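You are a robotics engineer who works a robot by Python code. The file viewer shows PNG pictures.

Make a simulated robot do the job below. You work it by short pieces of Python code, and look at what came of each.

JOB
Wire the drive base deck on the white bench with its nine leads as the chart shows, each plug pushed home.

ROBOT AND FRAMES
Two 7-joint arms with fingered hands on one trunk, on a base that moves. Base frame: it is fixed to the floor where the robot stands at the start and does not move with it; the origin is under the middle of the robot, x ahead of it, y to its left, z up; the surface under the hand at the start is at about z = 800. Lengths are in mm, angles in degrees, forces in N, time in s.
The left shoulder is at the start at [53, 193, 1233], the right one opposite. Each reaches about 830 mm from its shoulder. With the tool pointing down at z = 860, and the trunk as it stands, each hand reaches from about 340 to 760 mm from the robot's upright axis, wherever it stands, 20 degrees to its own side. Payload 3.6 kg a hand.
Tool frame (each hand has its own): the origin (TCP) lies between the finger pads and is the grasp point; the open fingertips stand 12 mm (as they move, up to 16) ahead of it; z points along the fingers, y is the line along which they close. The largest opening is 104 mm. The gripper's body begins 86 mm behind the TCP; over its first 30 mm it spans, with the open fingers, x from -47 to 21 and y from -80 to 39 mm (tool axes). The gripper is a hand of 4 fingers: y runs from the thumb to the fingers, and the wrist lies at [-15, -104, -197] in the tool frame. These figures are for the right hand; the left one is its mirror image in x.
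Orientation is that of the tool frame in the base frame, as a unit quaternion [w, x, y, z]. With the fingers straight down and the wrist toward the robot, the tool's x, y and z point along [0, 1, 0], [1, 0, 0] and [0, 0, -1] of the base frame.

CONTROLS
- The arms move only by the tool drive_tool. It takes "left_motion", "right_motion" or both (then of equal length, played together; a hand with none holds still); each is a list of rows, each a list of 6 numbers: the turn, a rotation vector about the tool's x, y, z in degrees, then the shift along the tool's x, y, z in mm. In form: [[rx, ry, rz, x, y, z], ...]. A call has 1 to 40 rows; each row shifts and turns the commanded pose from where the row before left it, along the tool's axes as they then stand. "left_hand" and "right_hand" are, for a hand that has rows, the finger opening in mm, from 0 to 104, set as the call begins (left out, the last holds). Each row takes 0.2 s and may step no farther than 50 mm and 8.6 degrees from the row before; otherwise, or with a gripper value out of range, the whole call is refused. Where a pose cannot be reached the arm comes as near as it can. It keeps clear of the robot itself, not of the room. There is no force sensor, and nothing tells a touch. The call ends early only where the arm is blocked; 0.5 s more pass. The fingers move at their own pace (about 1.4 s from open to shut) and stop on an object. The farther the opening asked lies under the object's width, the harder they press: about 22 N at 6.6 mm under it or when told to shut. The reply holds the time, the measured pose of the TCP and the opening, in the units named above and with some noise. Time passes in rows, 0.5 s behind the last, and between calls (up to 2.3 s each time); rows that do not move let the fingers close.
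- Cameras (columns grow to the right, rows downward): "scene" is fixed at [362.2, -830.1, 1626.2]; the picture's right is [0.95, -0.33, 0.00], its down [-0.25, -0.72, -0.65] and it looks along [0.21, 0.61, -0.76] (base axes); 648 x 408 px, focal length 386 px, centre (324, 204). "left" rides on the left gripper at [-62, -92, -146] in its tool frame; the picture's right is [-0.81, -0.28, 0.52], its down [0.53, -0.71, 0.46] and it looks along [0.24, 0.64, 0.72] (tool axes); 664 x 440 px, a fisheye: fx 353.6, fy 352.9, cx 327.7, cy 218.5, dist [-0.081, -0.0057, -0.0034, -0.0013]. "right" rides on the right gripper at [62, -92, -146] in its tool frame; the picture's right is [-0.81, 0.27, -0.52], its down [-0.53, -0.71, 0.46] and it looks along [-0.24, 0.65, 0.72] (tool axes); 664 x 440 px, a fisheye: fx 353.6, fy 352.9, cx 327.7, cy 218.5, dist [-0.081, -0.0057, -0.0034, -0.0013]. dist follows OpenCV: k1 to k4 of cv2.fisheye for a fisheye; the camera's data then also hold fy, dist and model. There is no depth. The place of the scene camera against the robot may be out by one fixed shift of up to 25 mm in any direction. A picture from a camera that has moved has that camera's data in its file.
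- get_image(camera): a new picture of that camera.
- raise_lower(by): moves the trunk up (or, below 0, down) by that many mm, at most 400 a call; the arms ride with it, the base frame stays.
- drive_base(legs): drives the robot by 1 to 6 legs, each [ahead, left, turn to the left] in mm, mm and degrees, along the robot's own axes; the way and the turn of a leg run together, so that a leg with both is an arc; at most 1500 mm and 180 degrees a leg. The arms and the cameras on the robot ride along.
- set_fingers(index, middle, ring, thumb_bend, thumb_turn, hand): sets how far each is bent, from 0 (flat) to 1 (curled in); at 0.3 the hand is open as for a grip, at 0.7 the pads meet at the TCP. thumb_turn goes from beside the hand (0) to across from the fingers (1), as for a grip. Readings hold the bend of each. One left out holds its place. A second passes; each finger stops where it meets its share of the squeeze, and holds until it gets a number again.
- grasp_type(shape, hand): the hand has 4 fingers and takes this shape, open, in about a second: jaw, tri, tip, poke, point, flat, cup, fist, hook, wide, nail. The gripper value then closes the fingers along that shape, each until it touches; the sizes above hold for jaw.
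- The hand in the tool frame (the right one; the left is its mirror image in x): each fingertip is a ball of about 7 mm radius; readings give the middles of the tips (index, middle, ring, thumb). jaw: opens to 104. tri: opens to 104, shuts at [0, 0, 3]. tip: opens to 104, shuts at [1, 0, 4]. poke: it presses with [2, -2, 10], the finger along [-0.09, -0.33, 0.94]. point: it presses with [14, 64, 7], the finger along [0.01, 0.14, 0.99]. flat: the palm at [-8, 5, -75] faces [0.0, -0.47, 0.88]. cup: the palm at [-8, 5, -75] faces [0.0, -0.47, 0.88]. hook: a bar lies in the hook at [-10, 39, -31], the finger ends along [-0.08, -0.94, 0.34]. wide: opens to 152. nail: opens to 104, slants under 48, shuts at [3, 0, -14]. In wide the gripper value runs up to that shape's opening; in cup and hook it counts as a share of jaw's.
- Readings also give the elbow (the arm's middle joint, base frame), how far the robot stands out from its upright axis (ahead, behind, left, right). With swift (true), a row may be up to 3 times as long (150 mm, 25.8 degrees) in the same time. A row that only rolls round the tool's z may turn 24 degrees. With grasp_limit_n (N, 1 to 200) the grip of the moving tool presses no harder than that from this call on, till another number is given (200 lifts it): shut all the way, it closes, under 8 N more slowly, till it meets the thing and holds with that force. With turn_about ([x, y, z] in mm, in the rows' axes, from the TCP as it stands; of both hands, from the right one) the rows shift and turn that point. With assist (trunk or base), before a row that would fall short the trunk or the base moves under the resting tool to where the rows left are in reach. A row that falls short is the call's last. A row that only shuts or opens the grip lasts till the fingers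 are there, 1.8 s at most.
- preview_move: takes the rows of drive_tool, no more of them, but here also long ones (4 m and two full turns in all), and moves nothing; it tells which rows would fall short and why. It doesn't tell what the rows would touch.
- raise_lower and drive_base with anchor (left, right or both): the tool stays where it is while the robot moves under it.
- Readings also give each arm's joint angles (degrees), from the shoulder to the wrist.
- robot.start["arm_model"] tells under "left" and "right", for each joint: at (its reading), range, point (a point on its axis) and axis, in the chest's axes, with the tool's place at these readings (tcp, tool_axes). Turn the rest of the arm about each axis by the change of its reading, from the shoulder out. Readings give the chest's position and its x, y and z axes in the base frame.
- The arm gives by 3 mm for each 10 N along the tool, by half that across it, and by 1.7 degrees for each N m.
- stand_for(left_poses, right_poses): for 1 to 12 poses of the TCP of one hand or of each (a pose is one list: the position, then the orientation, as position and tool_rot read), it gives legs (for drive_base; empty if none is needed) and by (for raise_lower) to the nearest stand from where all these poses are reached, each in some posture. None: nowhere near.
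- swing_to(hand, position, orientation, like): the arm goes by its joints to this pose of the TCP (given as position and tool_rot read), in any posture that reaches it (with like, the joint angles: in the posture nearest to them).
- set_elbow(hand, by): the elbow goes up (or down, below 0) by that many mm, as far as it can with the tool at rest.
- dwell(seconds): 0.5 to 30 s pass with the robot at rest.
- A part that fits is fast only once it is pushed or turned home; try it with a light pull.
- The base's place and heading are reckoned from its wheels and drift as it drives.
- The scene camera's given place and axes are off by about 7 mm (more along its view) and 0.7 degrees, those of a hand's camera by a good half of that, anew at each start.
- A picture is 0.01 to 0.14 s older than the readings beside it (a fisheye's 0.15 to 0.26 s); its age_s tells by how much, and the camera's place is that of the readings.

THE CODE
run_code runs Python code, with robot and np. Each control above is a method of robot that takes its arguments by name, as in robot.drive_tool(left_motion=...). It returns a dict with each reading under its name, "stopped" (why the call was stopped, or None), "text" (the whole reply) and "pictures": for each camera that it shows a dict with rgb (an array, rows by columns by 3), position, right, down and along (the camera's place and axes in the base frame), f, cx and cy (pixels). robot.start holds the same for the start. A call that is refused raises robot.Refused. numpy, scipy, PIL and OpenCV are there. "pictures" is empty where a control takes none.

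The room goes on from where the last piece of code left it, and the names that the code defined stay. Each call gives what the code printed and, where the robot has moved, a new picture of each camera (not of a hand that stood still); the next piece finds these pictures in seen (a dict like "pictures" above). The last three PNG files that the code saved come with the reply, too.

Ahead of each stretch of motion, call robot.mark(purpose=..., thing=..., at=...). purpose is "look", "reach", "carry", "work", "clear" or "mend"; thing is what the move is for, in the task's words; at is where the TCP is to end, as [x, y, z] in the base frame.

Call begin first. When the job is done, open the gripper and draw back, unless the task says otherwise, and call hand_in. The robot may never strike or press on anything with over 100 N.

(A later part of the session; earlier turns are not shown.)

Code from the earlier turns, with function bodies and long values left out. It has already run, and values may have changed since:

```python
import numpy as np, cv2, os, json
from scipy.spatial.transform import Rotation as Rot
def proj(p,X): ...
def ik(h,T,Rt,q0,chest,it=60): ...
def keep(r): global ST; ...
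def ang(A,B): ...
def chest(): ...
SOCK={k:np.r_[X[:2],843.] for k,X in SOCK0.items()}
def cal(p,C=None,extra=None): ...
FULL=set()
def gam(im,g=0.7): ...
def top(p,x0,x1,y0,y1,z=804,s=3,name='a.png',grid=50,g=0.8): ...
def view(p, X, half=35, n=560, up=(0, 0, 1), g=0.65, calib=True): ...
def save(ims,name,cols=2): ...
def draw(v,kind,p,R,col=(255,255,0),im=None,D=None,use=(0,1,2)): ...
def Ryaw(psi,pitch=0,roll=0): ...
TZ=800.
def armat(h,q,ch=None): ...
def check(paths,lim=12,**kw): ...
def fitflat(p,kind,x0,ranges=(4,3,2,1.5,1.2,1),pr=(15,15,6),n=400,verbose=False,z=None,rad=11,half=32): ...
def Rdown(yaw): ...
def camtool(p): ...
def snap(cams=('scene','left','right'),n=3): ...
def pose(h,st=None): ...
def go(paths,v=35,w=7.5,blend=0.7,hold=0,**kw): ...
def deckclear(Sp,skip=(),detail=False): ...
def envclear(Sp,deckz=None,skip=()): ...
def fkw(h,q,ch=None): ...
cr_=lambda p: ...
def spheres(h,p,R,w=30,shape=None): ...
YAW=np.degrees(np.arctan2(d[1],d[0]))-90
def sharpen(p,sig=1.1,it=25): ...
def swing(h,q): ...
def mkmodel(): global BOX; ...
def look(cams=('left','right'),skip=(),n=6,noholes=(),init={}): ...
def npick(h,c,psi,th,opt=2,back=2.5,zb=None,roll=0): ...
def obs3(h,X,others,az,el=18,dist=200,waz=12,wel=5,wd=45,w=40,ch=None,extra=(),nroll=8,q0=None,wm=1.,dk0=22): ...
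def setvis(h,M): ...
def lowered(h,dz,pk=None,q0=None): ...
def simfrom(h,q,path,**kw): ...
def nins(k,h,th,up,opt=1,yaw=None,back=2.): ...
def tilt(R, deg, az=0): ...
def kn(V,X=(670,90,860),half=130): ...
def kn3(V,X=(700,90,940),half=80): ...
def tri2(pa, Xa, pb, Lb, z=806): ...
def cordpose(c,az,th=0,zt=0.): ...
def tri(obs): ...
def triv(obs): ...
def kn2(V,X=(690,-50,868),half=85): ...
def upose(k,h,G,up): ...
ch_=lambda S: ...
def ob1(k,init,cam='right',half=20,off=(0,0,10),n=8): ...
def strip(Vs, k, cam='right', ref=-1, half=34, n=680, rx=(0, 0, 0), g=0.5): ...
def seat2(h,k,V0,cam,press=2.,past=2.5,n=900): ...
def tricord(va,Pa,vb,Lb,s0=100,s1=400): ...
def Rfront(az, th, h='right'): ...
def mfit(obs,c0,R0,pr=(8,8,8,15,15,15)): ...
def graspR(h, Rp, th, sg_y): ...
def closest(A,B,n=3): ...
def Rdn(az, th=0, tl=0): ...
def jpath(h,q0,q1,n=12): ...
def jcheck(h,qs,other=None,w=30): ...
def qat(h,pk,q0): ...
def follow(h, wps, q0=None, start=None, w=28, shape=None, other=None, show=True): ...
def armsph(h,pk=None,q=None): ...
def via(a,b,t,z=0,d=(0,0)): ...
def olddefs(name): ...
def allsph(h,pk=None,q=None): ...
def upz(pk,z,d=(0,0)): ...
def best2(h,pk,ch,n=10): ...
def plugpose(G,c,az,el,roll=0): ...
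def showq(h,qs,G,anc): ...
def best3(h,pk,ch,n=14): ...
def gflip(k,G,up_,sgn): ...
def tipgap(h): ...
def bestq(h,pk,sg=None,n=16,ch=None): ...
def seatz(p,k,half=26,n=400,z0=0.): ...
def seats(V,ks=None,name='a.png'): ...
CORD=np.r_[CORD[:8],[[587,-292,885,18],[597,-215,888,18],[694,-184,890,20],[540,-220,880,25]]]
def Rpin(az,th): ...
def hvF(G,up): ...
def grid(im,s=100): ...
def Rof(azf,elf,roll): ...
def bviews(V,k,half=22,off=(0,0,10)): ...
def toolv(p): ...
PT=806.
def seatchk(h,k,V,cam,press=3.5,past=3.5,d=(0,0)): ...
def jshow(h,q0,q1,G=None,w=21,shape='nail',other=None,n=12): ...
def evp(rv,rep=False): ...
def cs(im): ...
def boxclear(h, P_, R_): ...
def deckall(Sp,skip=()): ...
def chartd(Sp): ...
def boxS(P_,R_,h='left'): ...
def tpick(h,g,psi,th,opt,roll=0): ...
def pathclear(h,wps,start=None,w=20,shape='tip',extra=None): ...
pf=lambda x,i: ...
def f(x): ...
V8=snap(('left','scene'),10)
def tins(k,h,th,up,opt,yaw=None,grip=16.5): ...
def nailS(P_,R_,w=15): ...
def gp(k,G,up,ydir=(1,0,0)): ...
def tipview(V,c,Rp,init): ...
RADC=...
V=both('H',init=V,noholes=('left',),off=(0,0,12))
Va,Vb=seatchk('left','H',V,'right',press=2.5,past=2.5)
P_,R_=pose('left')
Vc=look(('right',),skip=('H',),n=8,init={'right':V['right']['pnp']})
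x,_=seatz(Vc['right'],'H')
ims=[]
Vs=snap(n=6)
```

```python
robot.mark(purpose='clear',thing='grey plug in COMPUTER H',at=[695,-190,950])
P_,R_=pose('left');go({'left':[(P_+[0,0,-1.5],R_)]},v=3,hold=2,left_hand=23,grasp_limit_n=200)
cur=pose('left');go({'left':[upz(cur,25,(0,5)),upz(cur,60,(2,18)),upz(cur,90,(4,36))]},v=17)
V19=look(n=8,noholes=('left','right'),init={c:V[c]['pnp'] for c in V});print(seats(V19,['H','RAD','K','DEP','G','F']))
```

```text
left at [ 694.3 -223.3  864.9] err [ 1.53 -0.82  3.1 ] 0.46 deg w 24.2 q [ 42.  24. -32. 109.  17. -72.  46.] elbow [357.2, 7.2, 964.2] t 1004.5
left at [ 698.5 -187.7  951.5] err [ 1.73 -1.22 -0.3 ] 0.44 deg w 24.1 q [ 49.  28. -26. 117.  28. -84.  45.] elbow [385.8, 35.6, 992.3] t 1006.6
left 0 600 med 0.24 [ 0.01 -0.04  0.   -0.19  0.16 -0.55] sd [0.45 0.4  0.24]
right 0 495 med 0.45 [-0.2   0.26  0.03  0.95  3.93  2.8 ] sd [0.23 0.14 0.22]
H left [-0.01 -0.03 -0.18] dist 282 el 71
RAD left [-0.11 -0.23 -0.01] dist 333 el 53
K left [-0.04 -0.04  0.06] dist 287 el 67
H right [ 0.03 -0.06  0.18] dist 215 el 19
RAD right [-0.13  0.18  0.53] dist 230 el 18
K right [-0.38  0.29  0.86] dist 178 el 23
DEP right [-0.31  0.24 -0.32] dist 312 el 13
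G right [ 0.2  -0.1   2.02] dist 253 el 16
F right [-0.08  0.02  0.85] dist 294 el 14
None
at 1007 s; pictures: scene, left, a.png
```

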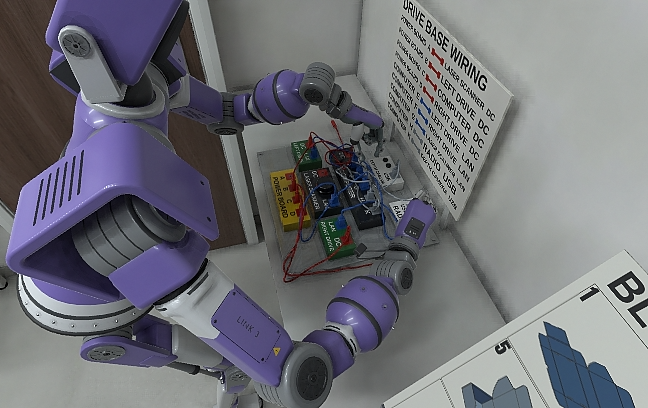

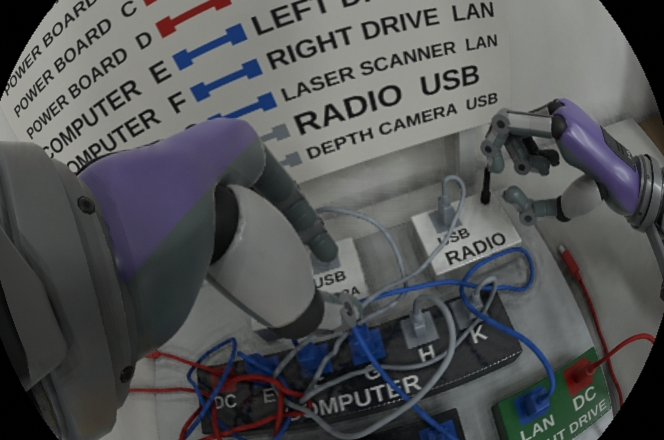

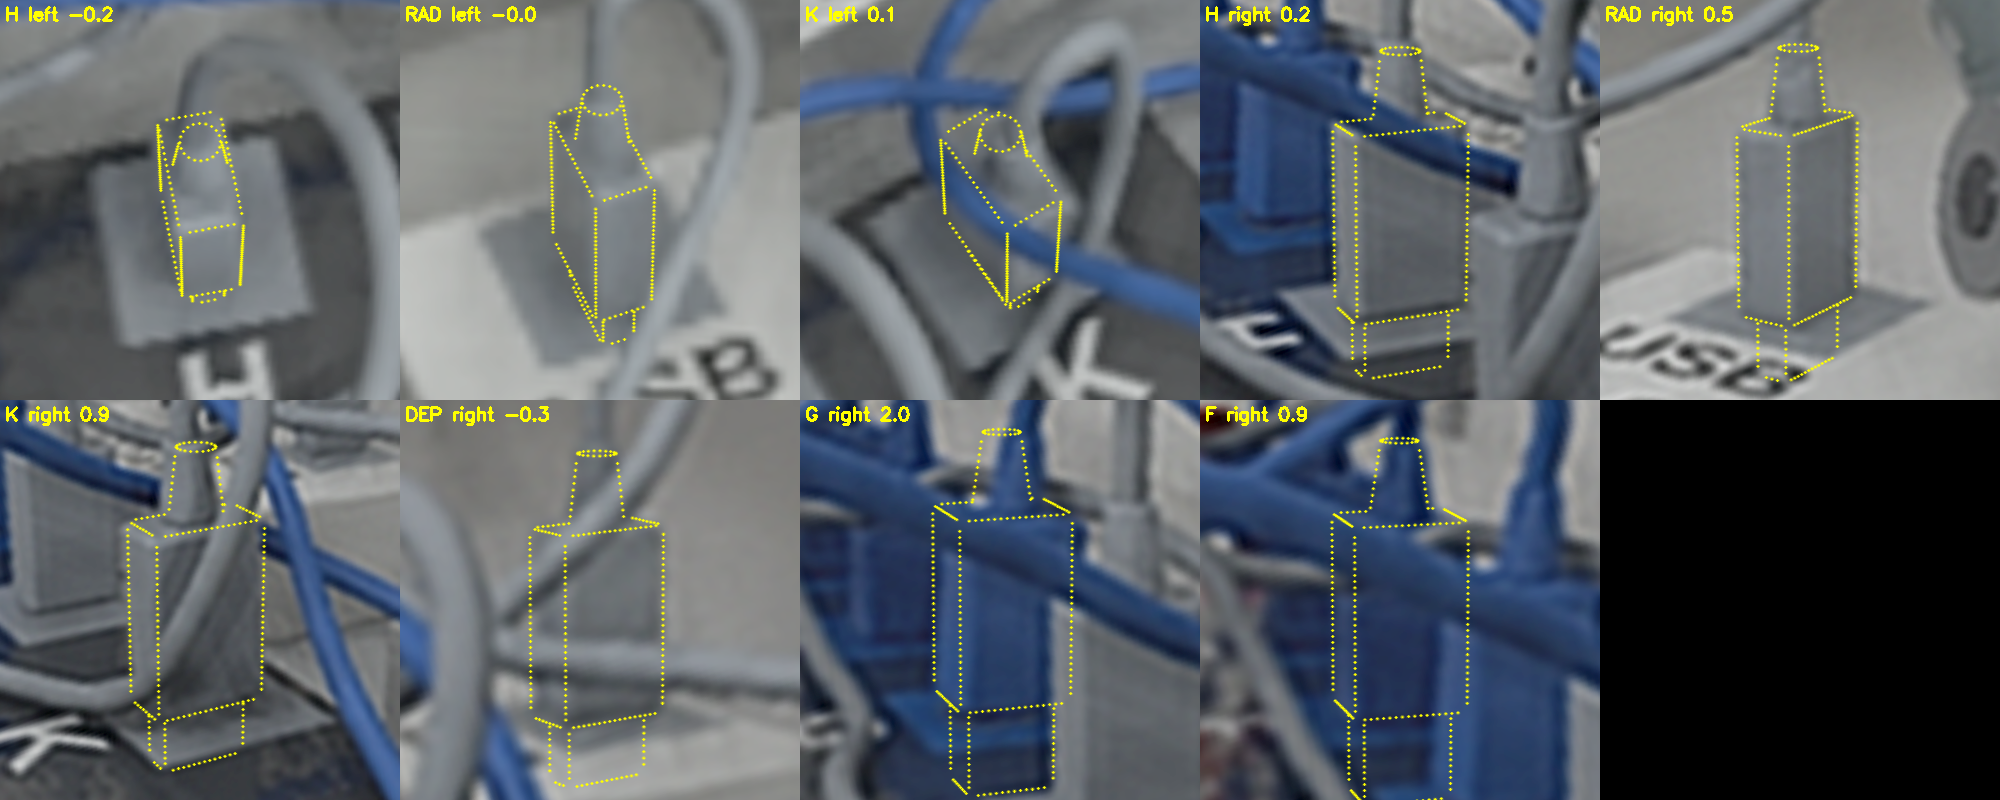

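```python
Vs=snap(('scene',),10)
xb,imb,Pb=fitflat(Vs['scene'],'DC',(712,150,85));xa,ima,Pa_=fitflat(Vs['scene'],'DC',(775,50,62),z=PT+5.7);print(xb,xa)
xb9,im9,_=fitflat(V8['left'],'DC',(715,150,85)) if False else (None,None,None)
top(Vs['scene'],430,880,-260,240,z=808,s=3,name='b.png')
ch=chest()
for c,psi in (((600,135),165),((610,135),150),((590,130),180)):
    print(c,psi,'L1 lay',best3('left',npick('left',[*c,0],psi,10,opt=1,zb=TZ+6),ch,8));print('     L2 pick',best3('left',npick('left',[*c,0],psi,14,opt=2,zb=TZ+6),ch,8))
for yaw in (-105,-114,-122):
    for th in (14,20):
        p_=nins('LSDC','left',th,0,opt=2,yaw=yaw,back=3);print(yaw,th,deckall(nailS(*p_,11)))
for th in (20,26):
    for yaw in (-3,10):
        p_=nins('A','left',th,0,opt=1,yaw=yaw,back=3);print('A L1',yaw,th,deckall(nailS(*p_,11)),envclear(nailS(*p_,11))['bench'],best3('left',p_,ch,6))
```

```text
[720.76 132.64  87.7 ] [786.1   48.24  72.43]
(600, 135) 165 L1 lay s16 m16 c74 [40, 52, -35, 96, 18, -99, 97] e[323, 133, 1041] / s31 m31 c94 [98, 61, -116, 95, -132, 80, -55] e[402, 157, 1172]
     L2 pick none
(610, 135) 150 L1 lay s28 m28 c70 [44, 60, -46, 99, 21, -87, 93] e[321, 156, 1073] / s12 m12 c99 [110, 59, -135, 99, -137, 68, -58] e[412, 155, 1202]
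     L2 pick none
(590, 130) 180 L1 lay s18 m18 c36 [38, 1, 23, 92, -43, -97, 55] e[345, -85, 936] / s13 m13 c26 [44, -10, 36, 92, 125, 87, -134] e[371, -138, 949]
     L2 pick s20 m20 c108 [71, 48, -56, 33, 105, -95, -110] e[415, 114, 1092] / s27 m27 c110 [82, 50, -92, 33, -48, 88, 66] e[427, 119, 1117]
-105 14 {'mod': (8, 4), 'turret': (-6, 4), 'B': (6, 12), 'LDLAN': (6, 3)}
-105 20 {'mod': (9, 4), 'turret': (-6, 4), 'B': (9, 12), 'LDLAN': (7, 3)}
-114 14 {'mod': (8, 4), 'turret': (-4, 4), 'B': (14, 12), 'LDLAN': (1, 3)}
-114 20 {'mod': (9, 4), 'turret': (-4, 4), 'B': (16, 12), 'LDLAN': (2, 3)}
-122 14 {'mod': (4, 16), 'turret': (-1, 4), 'LDLAN': (0, 3)}
-122 20 {'mod': (6, 16), 'turret': (-1, 4), 'LDLAN': (1, 3)}
A L1 -3 20 {'mod': (-4, 12)} 24 s40 m43 c63 [-3, 25, 16, 101, 106, -62, -13] e[144, 39, 964] / s34 m34 c64 [71, 75, -113, 101, 45, 41, 82] e[308, 192, 1150]
A L1 10 20 {'mod': (-1, 7)} 24 s36 m36 c91 [-13, 36, 6, 108, 122, -34, -20] e[113, 85, 1008] / s36 m36 c54 [-12, 57, -12, 108, -5, 21, 118] e[161, 157, 1068]
A L1 -3 26 {'mod': (-4, 6)} 27 s27 m27 c62 [7, 4, 34, 105, 81, -86, -10] e[174, -62, 924]
A L1 10 26 {'mod': (0, 7)} 27 s32 m32 c67 [60, 79, -104, 112, -106, -34, -129] e[283, 199, 1156] / s32 m32 c55 [8, 76, -44, 112, 58, 23, 62] e[232, 195, 1130]
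at 1007 s; pictures: b.png
```

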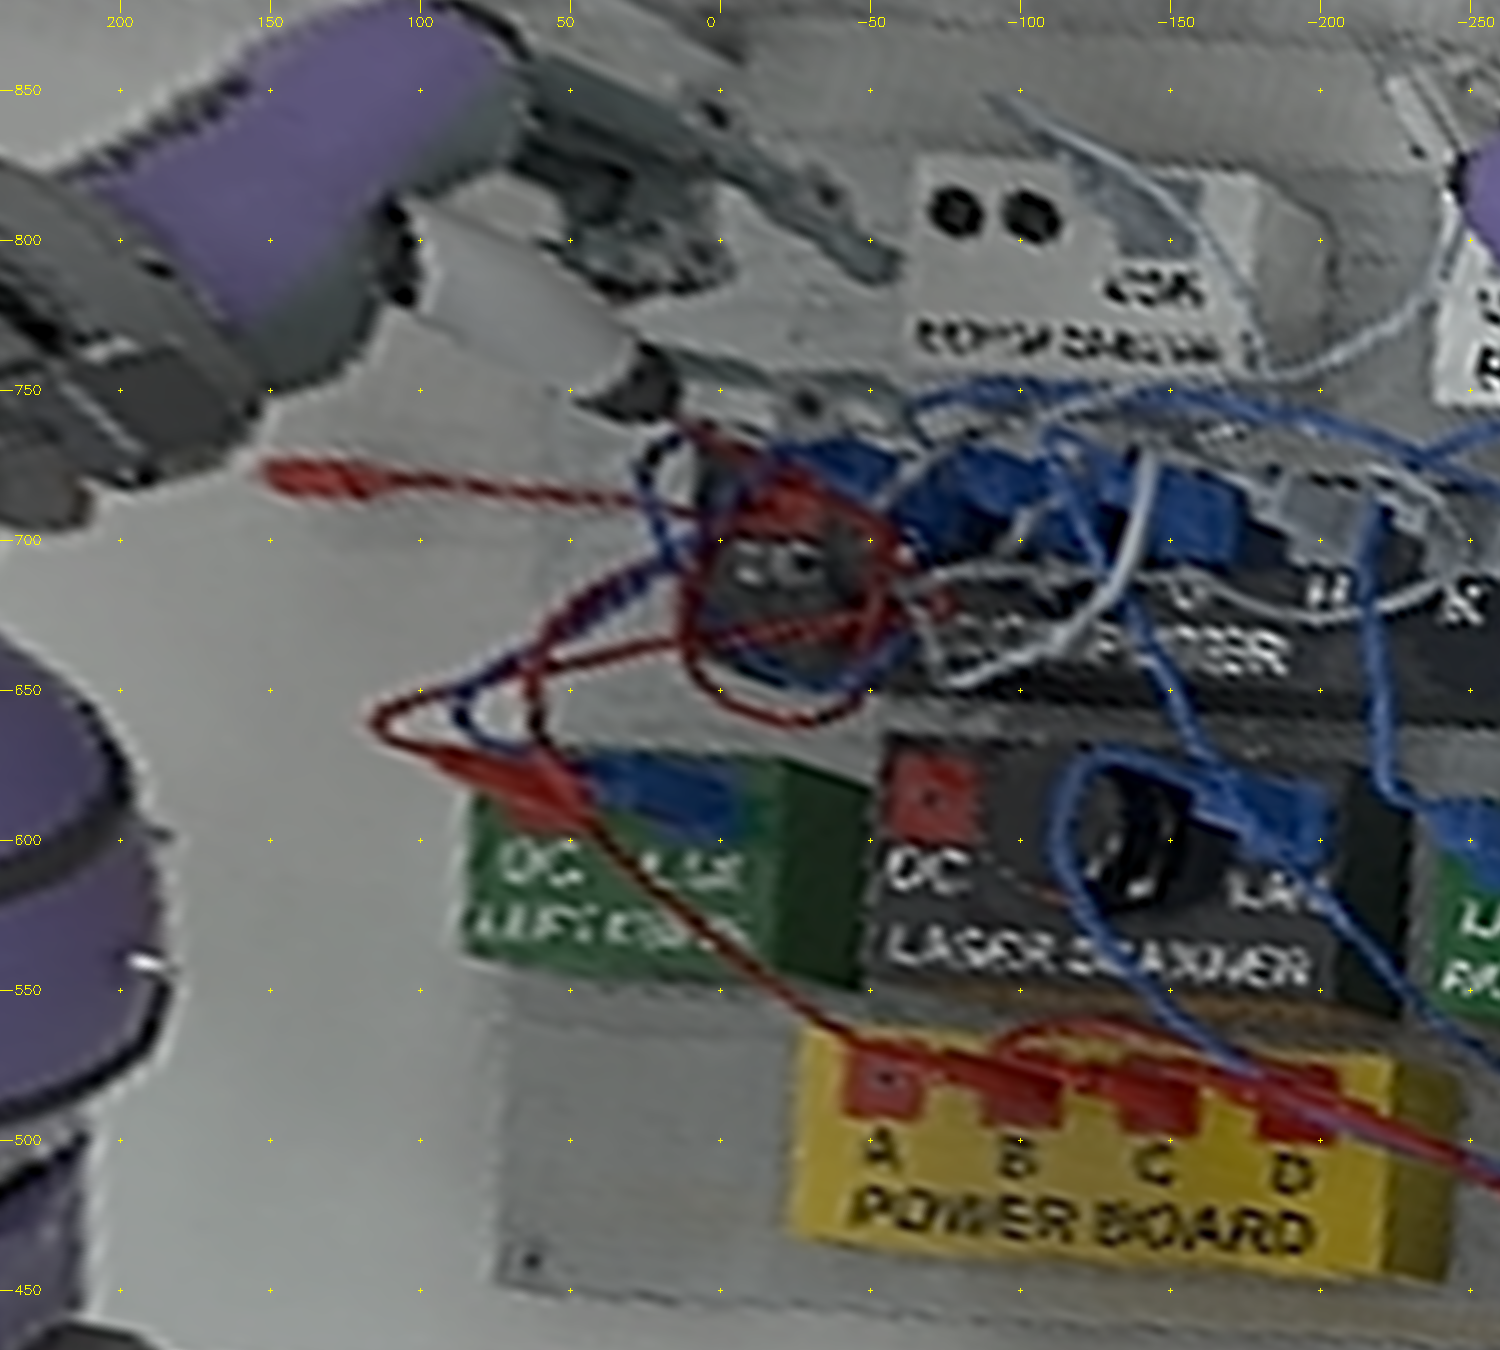

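```python
CHH=chest();CHL=(np.array([230.5,-295.2,1184.7]),Rot.from_euler('y',np.degrees(np.arcsin(.46)),degrees=True).as_matrix());print(CHH[1].round(2))
for nm,ch in (('high',CHH),('low',CHL)):
    print(nm,'pick b L1',best3('left',npick('left',[720,133,0],87,10,opt=1,zb=TZ+6),ch,8))
    for c,psi in (((605,125),165),((595,120),172)):
        print(nm,c,psi,'L1 lay',best3('left',npick('left',[*c,0],psi,10,opt=1,zb=TZ+6),ch,8));print('     L2 pick',best3('left',npick('left',[*c,0],psi,14,opt=2,zb=TZ+6),ch,8))
    print(nm,'LSDC',best3('left',nins('LSDC','left',16,0,opt=2,yaw=-114,back=3),ch,10))
    print(nm,'A',best3('left',nins('A','left',16,0,opt=2,yaw=-108,back=3),ch,10))
```

```text
[[ 0.93  0.    0.38]
 [-0.    1.   -0.  ]
 [-0.38  0.    0.93]]
high pick b L1 s40 m62 c87 [38, 42, -10, 78, 35, -53, -4] e[328, 101, 1009] / s21 m21 c74 [67, 63, -71, 78, -134, 33, -151] e[360, 164, 1119]
high (605, 125) 165 L1 lay s19 m19 c36 [37, -4, 27, 95, -43, -86, 40] e[341, -109, 934]
     L2 pick none
high (595, 120) 172 L1 lay s27 m27 c85 [88, 60, -102, 95, 47, -88, 128] e[397, 154, 1148] / s22 m22 c80 [74, 60, -83, 95, -139, 93, -58] e[378, 154, 1120]
     L2 pick s19 m19 c131 [76, 46, -66, 30, 107, -96, -116] e[433, 101, 1097] / s11 m11 c142 [95, 43, -136, 30, -17, 86, 53] e[460, 95, 1136]
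high LSDC s16 m16 c61 [75, 70, -106, 100, -148, -36, 120] e[338, 180, 1140] / s40 m44 c56 [23, 62, -39, 100, -19, 34, -20] e[262, 166, 1069]
high A s8 m8 c56 [-15, 58, -8, 113, 156, -31, 155] e[159, 162, 1078] / s31 m31 c56 [-4, 72, -29, 113, 12, 29, -56] e[211, 191, 1119]
low pick b L1 s40 m47 c61 [41, 34, 7, 89, 30, -68, -13] e[336, 75, 932] / s16 m16 c54 [64, 68, -54, 89, -133, 43, -156] e[344, 178, 1074]
low (605, 125) 165 L1 lay s19 m19 c95 [-47, 125, 30, 105, 60, -74, 134] e[440, 143, 1203] / s15 m15 c62 [67, 65, -62, 105, -144, 100, -70] e[358, 170, 1066]
     L2 pick s24 m24 c126 [101, 53, -108, 44, -47, 91, 62] e[447, 130, 1109]
low (595, 120) 172 L1 lay s16 m16 c62 [86, 66, -86, 105, -135, 99, -57] e[379, 172, 1099]
     L2 pick s23 m23 c107 [106, 57, -117, 52, 141, -84, -113] e[432, 146, 1126] / s10 m10 c101 [68, 52, -36, 52, -87, 105, 77] e[401, 133, 1036]
low LSDC s13 m16 c13 [24, -1, 34, 111, 80, -99, -154] e[254, -93, 862] / s33 m33 c34 [27, 72, -38, 111, -11, 28, -22] e[271, 189, 1064]
low A s13 m13 c89 [-8, 18, 25, 124, 102, -67, -159] e[101, 5, 921] / s20 m20 c86 [-17, 41, 15, 124, -59, 43, 10] e[105, 106, 991]
at 1007 s; pictures: none, as the robot has not moved
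```

```python
pk=npick('left',[721,133,0],87.7,12,opt=1,back=2,zb=TZ+6);hv=upz(pk,26);cur=pose('left')
lay=npick('left',[585,112,0],176,12,opt=1,back=2,zb=TZ+7)
wps=[via(cur,hv,.45,z=62),upz(hv,45,(0,-15)),hv]
q,_,_,_=follow('left',wps,w=21,shape='nail');q2,_,_,_=follow('left',[upz(pk,20),via(pk,lay,.5,z=32,d=(0,18)),upz(lay,15),lay],q0=q,start=pk,w=11,shape='nail')
robot.mark(purpose='reach',thing='red lead plug for LASER SCANNER DC',at=pk[0].round().tolist())
keep(robot.grasp_type(shape='nail',hand='left'))
go({'left':wps},v=34,left_hand=21)
V20=snap(('left','scene'),10);xb,im,Pb=fitflat(V20['left'],'DC',(721,133,87.7),z=TZ+4.7);print(xb,ST['left_fingertips'])
save([im,cv2.resize(gam(V20['left']['rgb'],.7),(604,400))[:,150:550]],'a.png')
```

```text
n 13 err 0.1 margin 27 {'bench': 22, 'deck': 48} body 209 other 999 q [ 41  50 -20  83  36 -53   7] elbow [ 328.  130. 1040.]
n 15 err 0.0 margin 3 {'bench': -3, 'deck': 3} body 176 other 999 q [  33   29   -8   95   -8 -112   81] elbow [314.  44. 963.]
left at [721.7 135.  817. ] err [-0.27 -2.3  -2.97] 0.29 deg w 20.9 q [ 41.  49. -19.  82.  36. -53.   6.] elbow [328.7, 127.2, 1038.7] t 1010.9
[720.56 127.05  88.22] [[-2.7, 17.3, -14.2], [8.3, -4.1, -46.7], [24.5, -7.9, -54.9], [-2.8, -18.1, -14.5]]
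at 1011 s; pictures: scene, left, a.png
```

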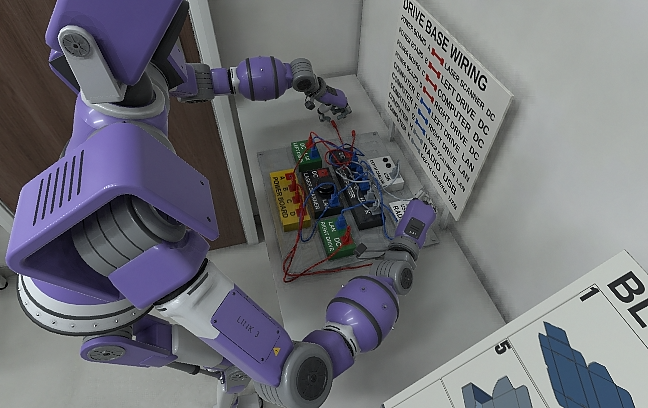

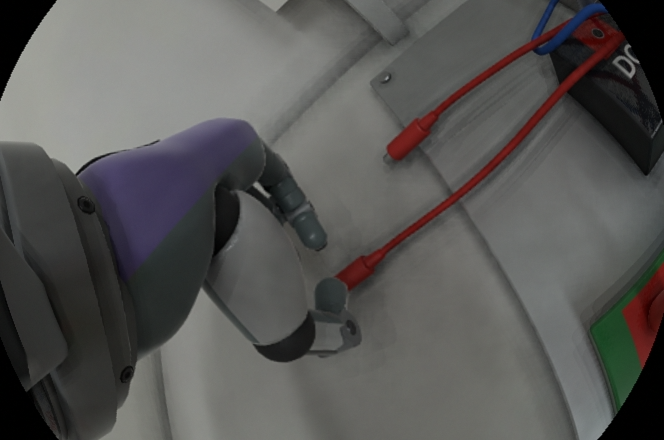

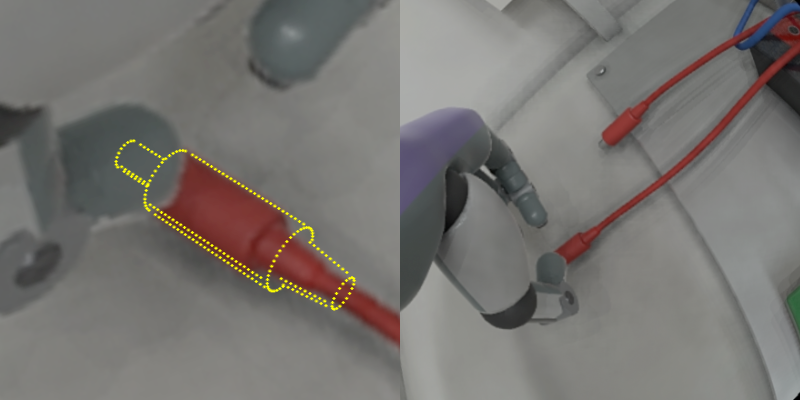

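```python
pk=npick('left',[720.7,132,0],88,-4,opt=1,back=1,zb=TZ+5.8);lay=npick('left',[586,118,0],176,-4,opt=1,back=1,zb=TZ+6.5)
q,_,_,_=follow('left',[upz(pk,12),pk],w=21,shape='nail');carry=[upz(pk,16),via(pk,lay,.5,z=26,d=(0,16)),upz(lay,14),lay]
q2,_,_,_=follow('left',carry,q0=q,start=pk,w=11,shape='nail');print(deckall(nailS(*lay,21)))
go({'left':[upz(pk,13),pk]},v=9,w=5,blend=.5)
def dcview(h,c,psi,name='a.png',pitch=0):
    V_=snap((h,),8);Pv,Rv=camtool(V_[h]);vC=view(V_[h],c,28,700,g=.6);im=draw(vC,'DC',np.array(c,float),Ryaw(psi,pitch));F=np.array(ST[h+'_fingertips'])
    for t in np.linspace(0,1,15): u=proj(vC,Pv+Rv@(F[0]*t+F[3]*(1-t)));cv2.circle(im,(int(u[0]),int(u[1])),3,(0,255,0),-1)
    print('tips',[(Pv+Rv@F[i]).round(1) for i in (0,3)]);save([im],name,1);return V_
V21=dcview('left',[720.7,132,TZ+4.7],88)
```

```text
n 5 err 0.1 margin 61 {'bench': -5, 'deck': 49} body 252 other 999 q [ 42  48 -17  70  60 -48  -9] elbow [ 336.  123. 1036.]
n 15 err 0.0 margin 15 {'bench': -4, 'deck': 9} body 161 other 999 q [ 22  31  -3 105  -7 -99  91] elbow [263.  56. 960.]
{'mod': (7, 3)}
left at [723.8 130.7 792.5] err [ 2.25 -2.65 -0.04] 0.20 deg w 21.0 q [ 42.  47. -16.  69.  59. -48.  -9.] elbow [335.9, 121.9, 1034.5] t 1012.5
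tips [array([740.1, 128.5, 806.5]), array([704.7, 129.7, 806.7])]
at 1013 s; pictures: scene, left, a.png
```

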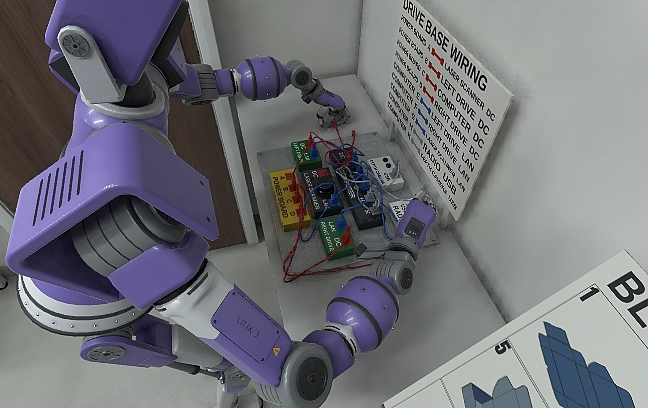

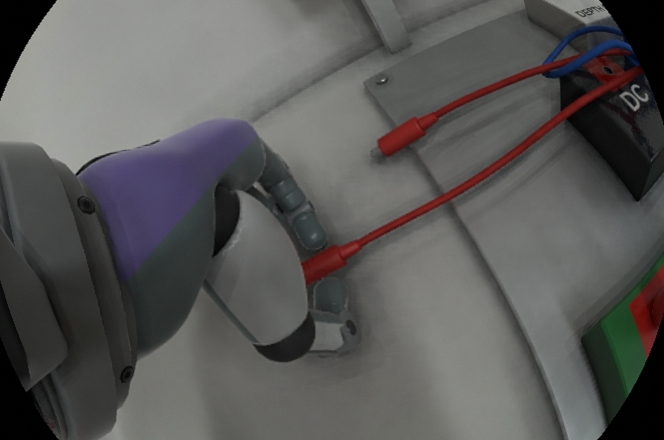

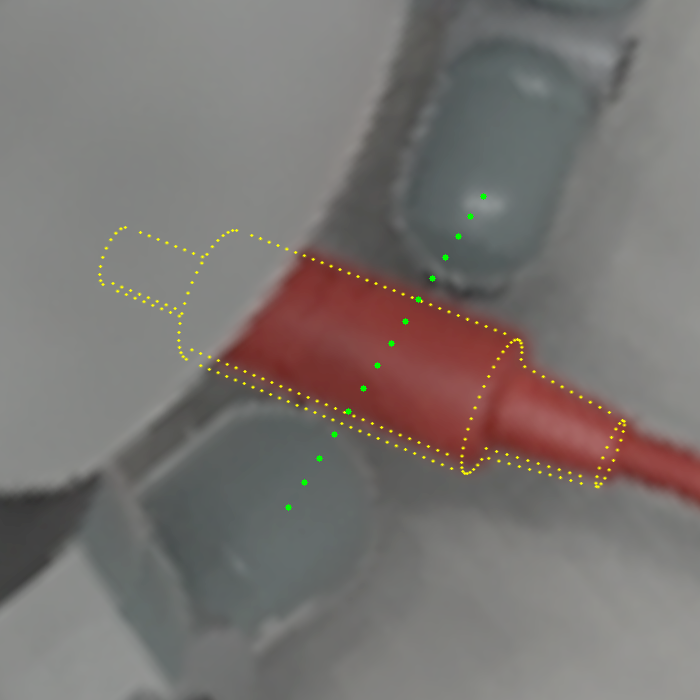

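```python
keep(robot.drive_tool(left_motion=[[0]*6]*2,left_hand=0,grasp_limit_n=200));print(ST['left_gripper_width'],ST['left_fingertips'],tipgap('left'))
robot.mark(purpose='carry',thing='red lead plug for LASER SCANNER DC, turned for the grip that fits the socket',at=lay[0].round().tolist())
go({'left':[upz(pk,8),upz(pk,17)]},v=9);print(ST['left_gripper_width'],ST['left_fingertips'],tipgap('left'))
if 17<tipgap('left')<25:
    go({'left':[via(pk,lay,.5,z=26,d=(0,16)),upz(lay,14),upz(lay,1)]},v=22,w=7);print(ST['left_gripper_width'],ST['left_fingertips'],tipgap('left'))
    V22=dcview('left',[586,118,TZ+6],176)
```

```text
9.1 [[-3.5, 10.9, -12.9], [8.3, -4.1, -46.7], [24.5, -7.9, -54.9], [-2.0, -13.5, -15.2]] 24.6
left at [722.  131.1 805.9] err [ 0.45 -2.25 -3.64] 0.19 deg w 6.9 q [ 42.  49. -16.  72.  59. -50.  -7.] elbow [332.1, 126.1, 1038.2] t 1014.7
6.9 [[-4.2, 8.9, -13.3], [9.1, -4.3, -57.1], [25.1, -4.4, -64.2], [-1.9, -11.5, -16.3]] 20.7
left at [585.1 117.1 792.8] err [ 0.42 -1.79 -1.44] 0.33 deg w 7.0 q [ 22.  29.  -2. 105.  -8. -99.  90.] elbow [262.9, 51.1, 956.8] t 1018.3
7.0 [[-4.2, 8.9, -13.3], [8.2, -3.0, -58.6], [24.7, -4.5, -66.2], [-1.9, -11.5, -16.3]] 20.7
tips [array([588.6, 125.5, 806.2]), array([584.7, 105.3, 809.1])]
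at 1018 s; pictures: scene, left, a.png
```

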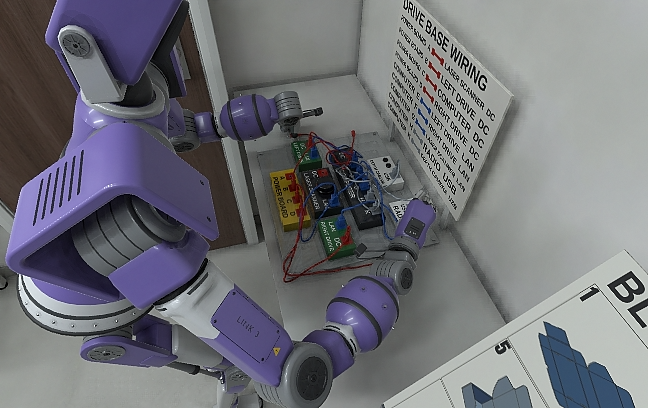

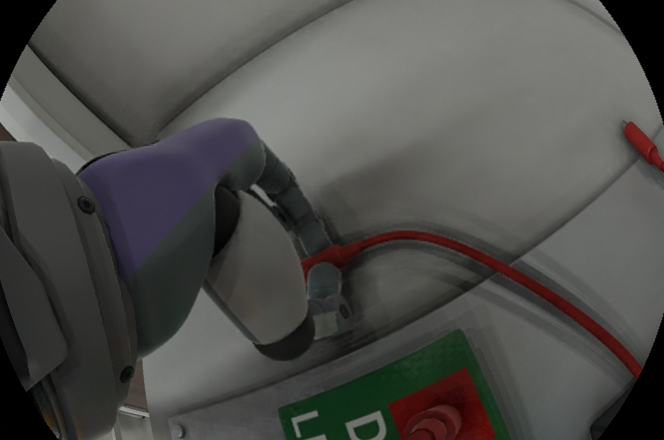

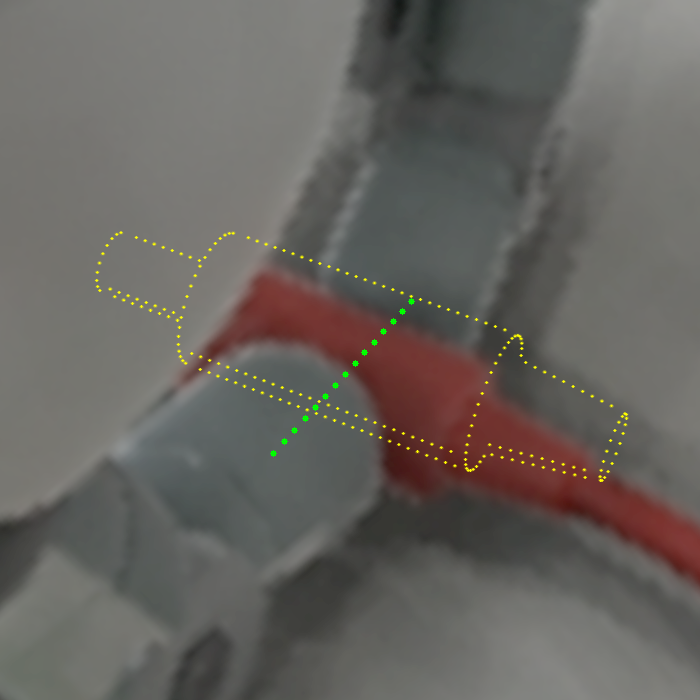

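```python
robot.mark(purpose='clear',thing='red lead plug',at=upz(lay,70,(10,25))[0].round().tolist())
keep(robot.drive_tool(left_motion=[[0]*6]*3,left_hand=22))
cur=pose('left');go({'left':[upz(cur,22),upz(cur,65,(10,22))]},v=22)
V23=snap(('left','scene'),10);xb,im,Pb=fitflat(V23['left'],'DC',(588,120,170),z=TZ+4.7,pr=(15,15,20));print(xb)
save([im,cv2.resize(gam(V23['left']['rgb'],.7),(604,400))[:,150:550]],'a.png')
```

```text
left at [595.5 138.5 856.6] err [ 0.82 -2.39 -2.64] 0.41 deg w 23.3 q [  26.   34.    1.  109.   -3. -107.   85.] elbow [282.7, 72.6, 975.2] t 1022.1
[596.11 112.29 155.06]
at 1022 s; pictures: scene, left, a.png
```

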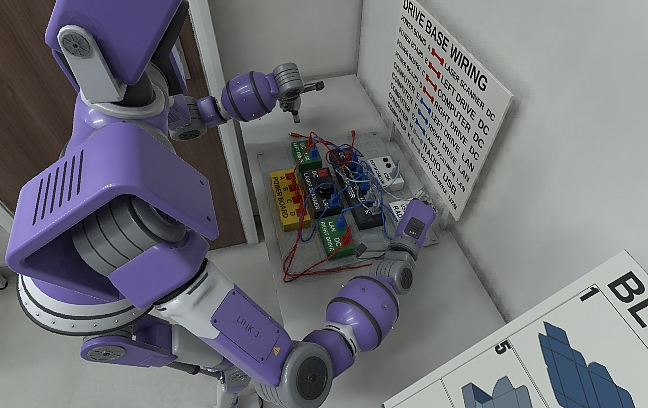

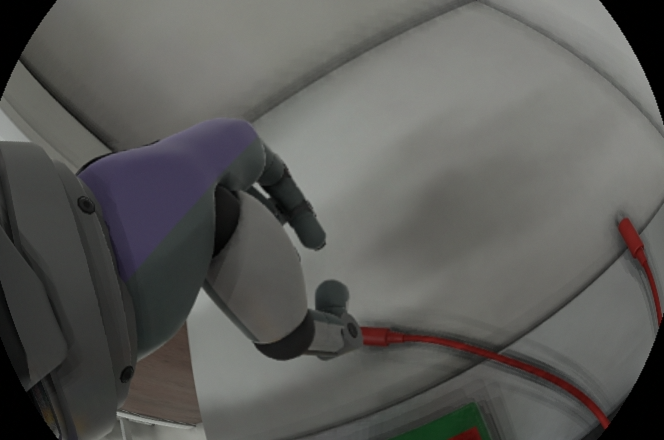

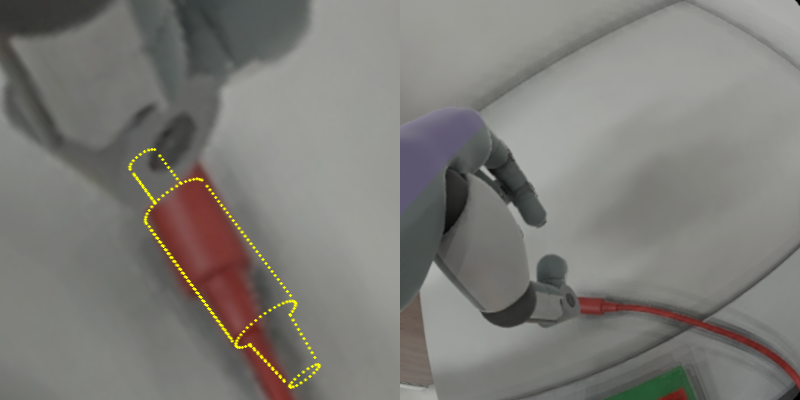

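```python
xb,im,Pb=fitflat(V23['scene'],'DC',(586,116,163),z=TZ+4.7,pr=(15,15,20));print(xb)
xb,im2,Pb=fitflat(V23['left'],'DC',(585,115,163),z=TZ+4.7,pr=(3,3,10),rad=0,ranges=(2.5,2,1.5,1.2,1));print(xb);save([im,im2],'a.png')
pk=npick('left',Pb,171,14,opt=2,back=2.5,zb=TZ+5.8);hv=upz(pk,45,(-12,0));print(best3('left',pk,chest(),10))
qh=qat('left',hv,[82,50,-92,45,-48,88,66]);q0=np.array(ST['left_joint angles'],float)
jshow('left',q0,qh,w=21,shape='nail',n=14)
q2,_,_,_=follow('left',[upz(pk,22),pk],q0=qh,start=hv,w=21,shape='nail')
insL=nins('LSDC','left',15,13+9.2,opt=2,yaw=-114,back=2.5)
car=[upz(pk,40,(-5,0)),via(pk,insL,.3,z=105,d=(-25,20)),via(pk,insL,.75,z=100,d=(-20,10)),upz(insL,45),insL]
q3,_,_,_=follow('left',car,q0=q2,start=pk,w=11,shape='nail')
```

```text
[591.88 114.64 145.55]
[587.19 116.97 145.65]
s9 m9 c116 [63, 41, -25, 36, 75, -106, -114] e[415, 93, 1064] / s27 m27 c127 [84, 50, -96, 36, -50, 88, 62] e[432, 116, 1122]
q [ 88.  60. -94.  54. -53.  88.  71.] err 0.0 elbow [ 402.  151. 1153.]
[596. 139. 857.] low 861  {} body 188 other 368
[726. 123. 891.] low 884  {} body 214 other 311
[819.  68. 931.] low 912  {'chart': 31} body 235 other 266
[861.  -5. 946.] low 920  {'back': 18, 'chart': -10} body 250 other 249
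[848. -59. 920.] low 896  {'back': 32, 'chart': -8} body 256 other 251
[787. -57. 866.] low 853  {'chart': 40, 'deck': 27} body 262 other 226
[692.   9. 825.] low 823  {'bench': 22, 'deck': 0} body 267 other 300
[577. 116. 837.] low 841  {'bench': 40, 'deck': 29} body 269 other 415
n 4 err 0.1 margin 26 {'bench': -5, 'deck': 14} body 260 other 999 q [ 83  50 -94  36 -52  89  63] elbow [ 431.  116. 1120.]
n 17 err 0.2 margin 26 {'door': 57, 'bench': -1, 'deck': 4} body 261 other 999 q [ 66  73 -93 103  24  34 -54] elbow [ 319.  187. 1141.]
at 1022 s; pictures: a.png
```

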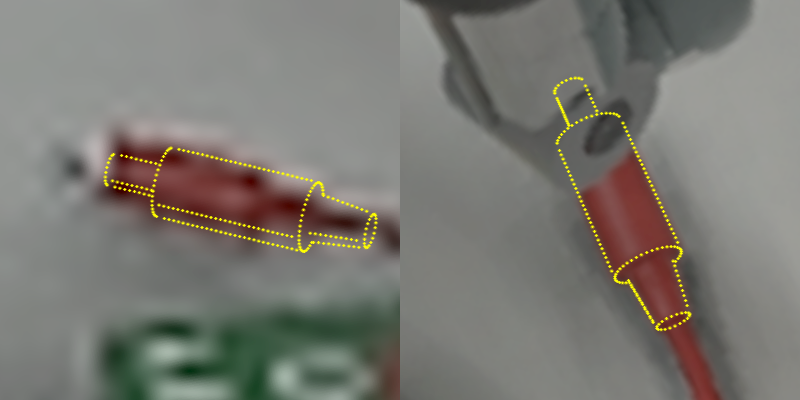

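```python
for psi in (146,152,158):
    pk=npick('left',Pb,psi,12,opt=2,back=2.5,zb=TZ+5.8);print(psi,'high',best3('left',pk,CHH,8));print('    low',best3('left',pk,CHL,8))
qi=ik('left',*insL,np.array([66,73,-93,103,24,34,-54.]),CHL,60)[0];LH=np.r_[nailS(*insL,11),armat('left',qi,CHL)];print(qi.round(),envclear(LH))
CORD2=np.r_[CORD,RADC,np.array([[690,-228,900,4],[680,-232,915,4],[655,-222,918,4],[640,-190,905,4],[640,-150,885,4],[690,-272,895,4]],float)]
oA=obs3('right',SOCK['LSDC'],[LH,CORD2],118,27,200,ch=CHL,waz=9)
oB=obs3('right',SOCK['LSDC'],[LH,CORD2],118,27,200,ch=CHL,waz=9,q0=[65,14,-26,60,94,-90,157])
```

```text
146 high s25 m25 c123 [93, 44, -118, 37, -45, 90, 42] e[461, 94, 1137]
    low s18 m18 c115 [94, 56, -91, 56, 115, -97, -124] e[430, 141, 1098] / s19 m19 c115 [96, 56, -94, 56, -64, 96, 56] e[431, 141, 1101]
152 high s26 m26 c128 [92, 45, -116, 36, 137, -89, -134] e[456, 99, 1136] / s18 m18 c130 [96, 43, -129, 37, -33, 87, 44] e[463, 95, 1144]
    low s18 m18 c110 [90, 57, -82, 56, 113, -97, -119] e[421, 144, 1089] / s15 m15 c113 [85, 57, -74, 56, -72, 100, 62] e[417, 143, 1079]
158 high s6 m6 c105 [65, 40, -28, 37, 72, -109, -124] e[423, 87, 1065] / s11 m11 c90 [89, 13, 108, 37, 93, 104, 18] e[505, -4, 1105]
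    low s6 m6 c104 [69, 52, -39, 56, 90, -109, -112] e[402, 132, 1036] / s6 m6 c104 [69, 52, -39, 56, -90, 109, 68] e[402, 132, 1036]
[ 74.  81. -91. 114.  21.  29. -48.] {'left': 162, 'door': 34, 'back': 267, 'chart': 224, 'poster': 597, 'bench': 29, 'deck': 4}
J 2.4 az/el/d 116 29 235 uv [108. 107.] tcp [ 733. -105.  957.] cam [ 695. -285.  953.] q [ 99.  13. -86.  65. -23.  42.  43.] elbow [ 543. -527. 1077.] env 48 deck 36 other 34 body 205 turn 83
J 2.7 az/el/d 117 31 222 uv [ 96. 139.] tcp [729. -92. 942.] cam [ 689. -270.  955.] q [101.   8. -91.  59. -19.  43.  51.] elbow [ 548. -504. 1087.] env 43 deck 37 other 32 body 196 turn 77
J 2.4 az/el/d 117 29 234 uv [ 80. 146.] tcp [ 730. -102.  961.] cam [ 697. -282.  954.] q [ 98.  10. -84.  59. -19.  49.  47.] elbow [ 543. -513. 1073.] env 34 deck 36 other 34 body 199 turn 77
J 11.3 az/el/d 127 24 244 uv [164. 199.] tcp [ 616. -142.  957.] cam [ 738. -278.  938.] q [100.  11. -90.  62. 154. -81. 168.] elbow [ 546. -521. 1084.] env 44 deck 30 other 33 body 203 turn 32
J 2.1 az/el/d 118 27 243 uv [170.  78.] tcp [ 577. -168.  989.] cam [ 706. -291.  949.] q [ 58.   4. -28.  85. 106. -98. 157.] elbow [ 431. -496.  921.] env 40 deck 23 other 32 body 151 turn 36
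J 13.8 az/el/d 128 26 248 uv [203. 229.] tcp [ 621. -138.  935.] cam [ 742. -275.  947.] q [ 110.    8. -106.   61.  161.  -76.  169.] elbow [ 558. -502. 1127.] env 45 deck 37 other 27 body 192 turn 33
at 1022 s; pictures: none, as the robot has not moved
```

```python
pk=npick('left',Pb,147,14,opt=2,back=2.5,zb=TZ+5.8);hv=upz(pk,40,(-8,0));qp=qat('left',pk,[93,44,-118,37,-45,90,42]);qh=qat('left',hv,qp)
for qm in ([55,70,-45,85,-25,-10,70],[45,72,-40,75,-25,10,70]):
    qm=np.array(qm,float);jshow('left',q0,qm,w=21,shape='nail',n=8);jshow('left',qm,qh,w=21,shape='nail',n=8);print()
qi=qat('left',insL,[66,73,-93,103,24,34,-54.]);LH=np.r_[nailS(*insL,11),armat('left',qi)]
oA=obs3('right',SOCK['LSDC'],[LH,CORD2],116,27,210,waz=9)
```

```text
q [  92.   42. -118.   33.  -45.   92.   43.] err 0.0 elbow [ 465.   86. 1131.]
q [ 101.   50. -120.   49.  -47.   90.   50.] err 0.0 elbow [ 448.  120. 1171.]
[596. 139. 857.] low 861  {} body 188 other 368
[703. 166. 909.] low 900  {} body 231 other 346
[780. 169. 964.] low 943  {} body 257 other 342
[818. 163. 995.] low 969  {} body 267 other 368
[813. 171. 994.] low 972  {} body 274 other 433
[813. 171. 994.] low 972  {} body 274 other 433
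[796.  81. 901.] low 888  {'chart': 47} body 272 other 356
[734.  29. 828.] low 825  {'bench': 23, 'deck': 18} body 270 other 310
[652.  43. 797.] low 800  {'bench': -1, 'deck': 2} body 266 other 340
[581. 115. 832.] low 836  {'bench': 35, 'deck': 22} body 260 other 407

[596. 139. 857.] low 861  {} body 188 other 368
[700. 180. 891.] low 882  {} body 228 other 356
[771. 192. 926.] low 906  {} body 257 other 365
[793. 193. 934.] low 912  {} body 267 other 413
[759. 210. 916.] low 901  {'door': 40} body 274 other 448
[759. 210. 916.] low 901  {'door': 40} body 274 other 448
[735. 116. 843.] low 834  {'bench': 32} body 272 other 394
[685.  56. 798.] low 795  {'bench': -7, 'deck': 30} body 270 other 350
[626.  57. 789.] low 791  {'bench': -9, 'deck': -10} body 266 other 361
[581. 115. 832.] low 836  {'bench': 35, 'deck': 22} body 260 other 407

q [ 66.  73. -93. 103.  24.  34. -54.] err 0.0 elbow [ 318.  187. 1141.]
J 1.9 az/el/d 115 28 239 uv [ 92. 127.] tcp [ 731. -115.  964.] cam [ 692. -293.  950.] q [ 86.   8. -81.  50. -21.  52.  36.] elbow [ 516. -501. 1096.] env 46 deck 36 other 34 body 195 turn 75
J 1.9 az/el/d 115 29 234 uv [124. 128.] tcp [ 721. -105.  946.] cam [ 691. -286.  952.] q [ 89.   6. -86.  50. -24.  51.  38.] elbow [ 521. -490. 1107.] env 49 deck 36 other 34 body 191 turn 81
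J 2.3 az/el/d 118 27 244 uv [ 93. 112.] tcp [ 693. -117. 1001.] cam [ 704. -293.  950.] q [ 81.   9. -71.  56. -29.  64.  18.] elbow [ 505. -511. 1077.] env 53 deck 36 other 35 body 195 turn 95
at 1022 s; pictures: none, as the robot has not moved
```

```python
best=None
for qm in ([60,70,-55,88,-30,25,65],[70,72,-65,85,-45,35,70],[75,72,-75,80,-60,45,75],[85,70,-85,75,-70,50,80]):
    qm=np.array(qm,float);Pm,Rm=fkw('left',qm);ps=[fkw('left',q) for q in jpath('left',q0,qm,14)]
    o=np.array([[chartd(spheres('left',p,R,21,'nail')),deckclear(spheres('left',p,R,21,'nail')),(lambda s:(s[:,2]-s[:,3]).min())(spheres('left',p,R,21,'nail')),envclear(np.r_[spheres('left',p,R,21,'nail'),armat('left',q)])['door']] for (p,R),q in zip(ps,jpath('left',q0,qm,14))])
    print(qm,Pm.round(),'turn left',round(ang(Rm,hv[1])),'chart,deck,low,door',o.min(0).round(),end=' ');follow('left',[via((Pm,Rm),hv,.65,z=25),hv,pk],q0=qm,start=(Pm,Rm),w=21,shape='nail')
```

```text
[ 60.  70. -55.  88. -30.  25.  65.] [752.  15. 942.] turn left 82 chart,deck,low,door [ 16.  53. 861.  61.] n 15 err 0.2 margin 15 {'bench': -5, 'deck': 14} body 254 other 999 q [ 81  43 -82  33 -73  99  48] elbow [ 449.   90. 1107.]
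[ 70.  72. -65.  85. -45.  35.  70.] [731.  44. 920.] turn left 69 chart,deck,low,door [  4.  53. 861.  66.] n 13 err 0.2 margin 16 {'bench': -5, 'deck': 14} body 254 other 999 q [ 82  43 -83  33 -72  99  48] elbow [ 450.   90. 1108.]
[ 75.  72. -75.  80. -60.  45.  75.] [679.  97. 853.] turn left 53 chart,deck,low,door [  0.  49. 856.  68.] n 11 err 0.2 margin 16 {'bench': -5, 'deck': 14} body 254 other 999 q [ 82  43 -85  33 -71  99  48] elbow [ 450.   91. 1109.]
[ 85.  70. -85.  75. -70.  50.  80.] [679. 142. 847.] turn left 49 chart,deck,low,door [ -8.  53. 844.  79.] n 10 err 0.3 margin 18 {'bench': -5, 'deck': 14} body 254 other 999 q [ 84  44 -91  34 -66  97  47] elbow [ 453.   91. 1113.]
at 1022 s; pictures: none, as the robot has not moved
```

```python
rs=np.random.RandomState(0);out=[]
for i in range(400):
    qm=np.array([rs.uniform(35,90),rs.uniform(58,76),rs.uniform(-100,-25),rs.uniform(65,100),rs.uniform(-60,0),rs.uniform(22,50),rs.uniform(45,90)])
    Pm,Rm=fkw('left',qm)
    if Pm[2]<885 or Pm[1]<60 or ang(Rm,hv[1])>95: continue
    qs=jpath('left',q0,qm,10);o=[]
    for q in qs:
        p,R=fkw('left',q);s=spheres('left',p,R,21,'nail');e=envclear(np.r_[s,armat('left',q)]);o.append([chartd(s),e['back'],e['door'],e['left'],deckclear(s)])
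    out.append((min(np.min(o),60)-.05*np.linalg.norm(Pm-hv[0])-.1*ang(Rm,hv[1]),qm,Pm,Rm,np.min(o,0)))
out.sort(key=lambda o:-o[0])
for s,qm,Pm,Rm,o in out[:3]:
    print(qm.round(),Pm.round(),round(ang(Rm,hv[1])),o,end=' ');follow('left',[via((Pm,Rm),hv,.65,z=15),hv,pk],q0=qm,start=(Pm,Rm),w=21,shape='nail')
```

```text
[ 42.  73. -39.  85. -36.  24.  76.] [718.  97. 900.] 88 [ 48  89  54 147  53] n 15 err 0.3 margin 11 {'door': 49, 'bench': -5, 'deck': 14} body 251 other 999 q [ 77  43 -69  34 -84 103  49] elbow [ 445.   88. 1096.]
[ 48.  66. -43.  72. -26.  27.  50.] [760. 126. 888.] 89 [ 31  71  61 141  50] n 16 err 0.2 margin 14 {'door': 50, 'bench': -5, 'deck': 14} body 253 other 999 q [ 80  43 -79  33 -76 100  48] elbow [ 448.   90. 1104.]
[ 38.  69. -29.  71. -16.  39.  53.] [735. 145. 934.] 94 [ 51  92  30 110  53] n 16 err 0.3 margin 12 {'door': 23, 'bench': -5, 'deck': 14} body 252 other 999 q [ 78  43 -71  34 -82 102  49] elbow [ 445.   89. 1098.]
at 1022 s; pictures: none, as the robot has not moved
```

```python
robot.mark(purpose='reach',thing='red lead plug for LASER SCANNER DC',at=pk[0].round().tolist())
qm=out[0][1];swing('left',qm)
obsL=oA[2];curR=pose('right');wR=[upz(curR,55,(-12,0)),via(curR,obsL,.6,z=55),obsL];hv=upz(pk,26,(-4,0));cur=pose('left');wL=[via(cur,hv,.65,z=25),hv]
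print(pathclear('right',wR,w=15,shape='nail',extra=CORD2).min(1))
if check({'left':wL,'right':wR},lim=8):
    go({'left':wL,'right':wR},v=32,left_hand=21)
    V24=snap(('left','scene','right'),10);xb,im,Pb2=fitflat(V24['left'],'DC',xb,z=TZ+4.7,pr=(4,4,10),rad=0,ranges=(4,3,2,1.5,1.2,1));print(xb,ST['left_fingertips']);save([im],'a.png',1)
```

```text
stopped None q [ 43.  74. -42.  85. -33.  23.  74.] pos [718.7, 97.3, 899.2] elbow [294.5, 193.2, 1135.3] t 1025.3
[51 64 24 18]
left max err 0.1 q end [ 78.  48. -70.  44. -80. 103.  54.] elbow [ 430.  112. 1110.] wrist [ 694.  169. 1006.]
  clear {'left': 124, 'door': 49, 'back': 158, 'chart': 125, 'poster': 679, 'bench': 21, 'deck': 15} q6 max 103 worst elbow y 197
right max err 0.1 q end [ 87.   8. -83.  50. -19.  52.  35.] elbow [ 516. -501. 1099.] wrist [ 738. -331. 1022.]
  clear {'left': 511, 'door': 515, 'back': 88, 'chart': 47, 'poster': 3, 'bench': 63, 'deck': 26} q6 max 52 worst elbow y -688
rows 14 between arms 198
NOT OK: every row is in reach
at 1025 s; pictures: scene, left
```

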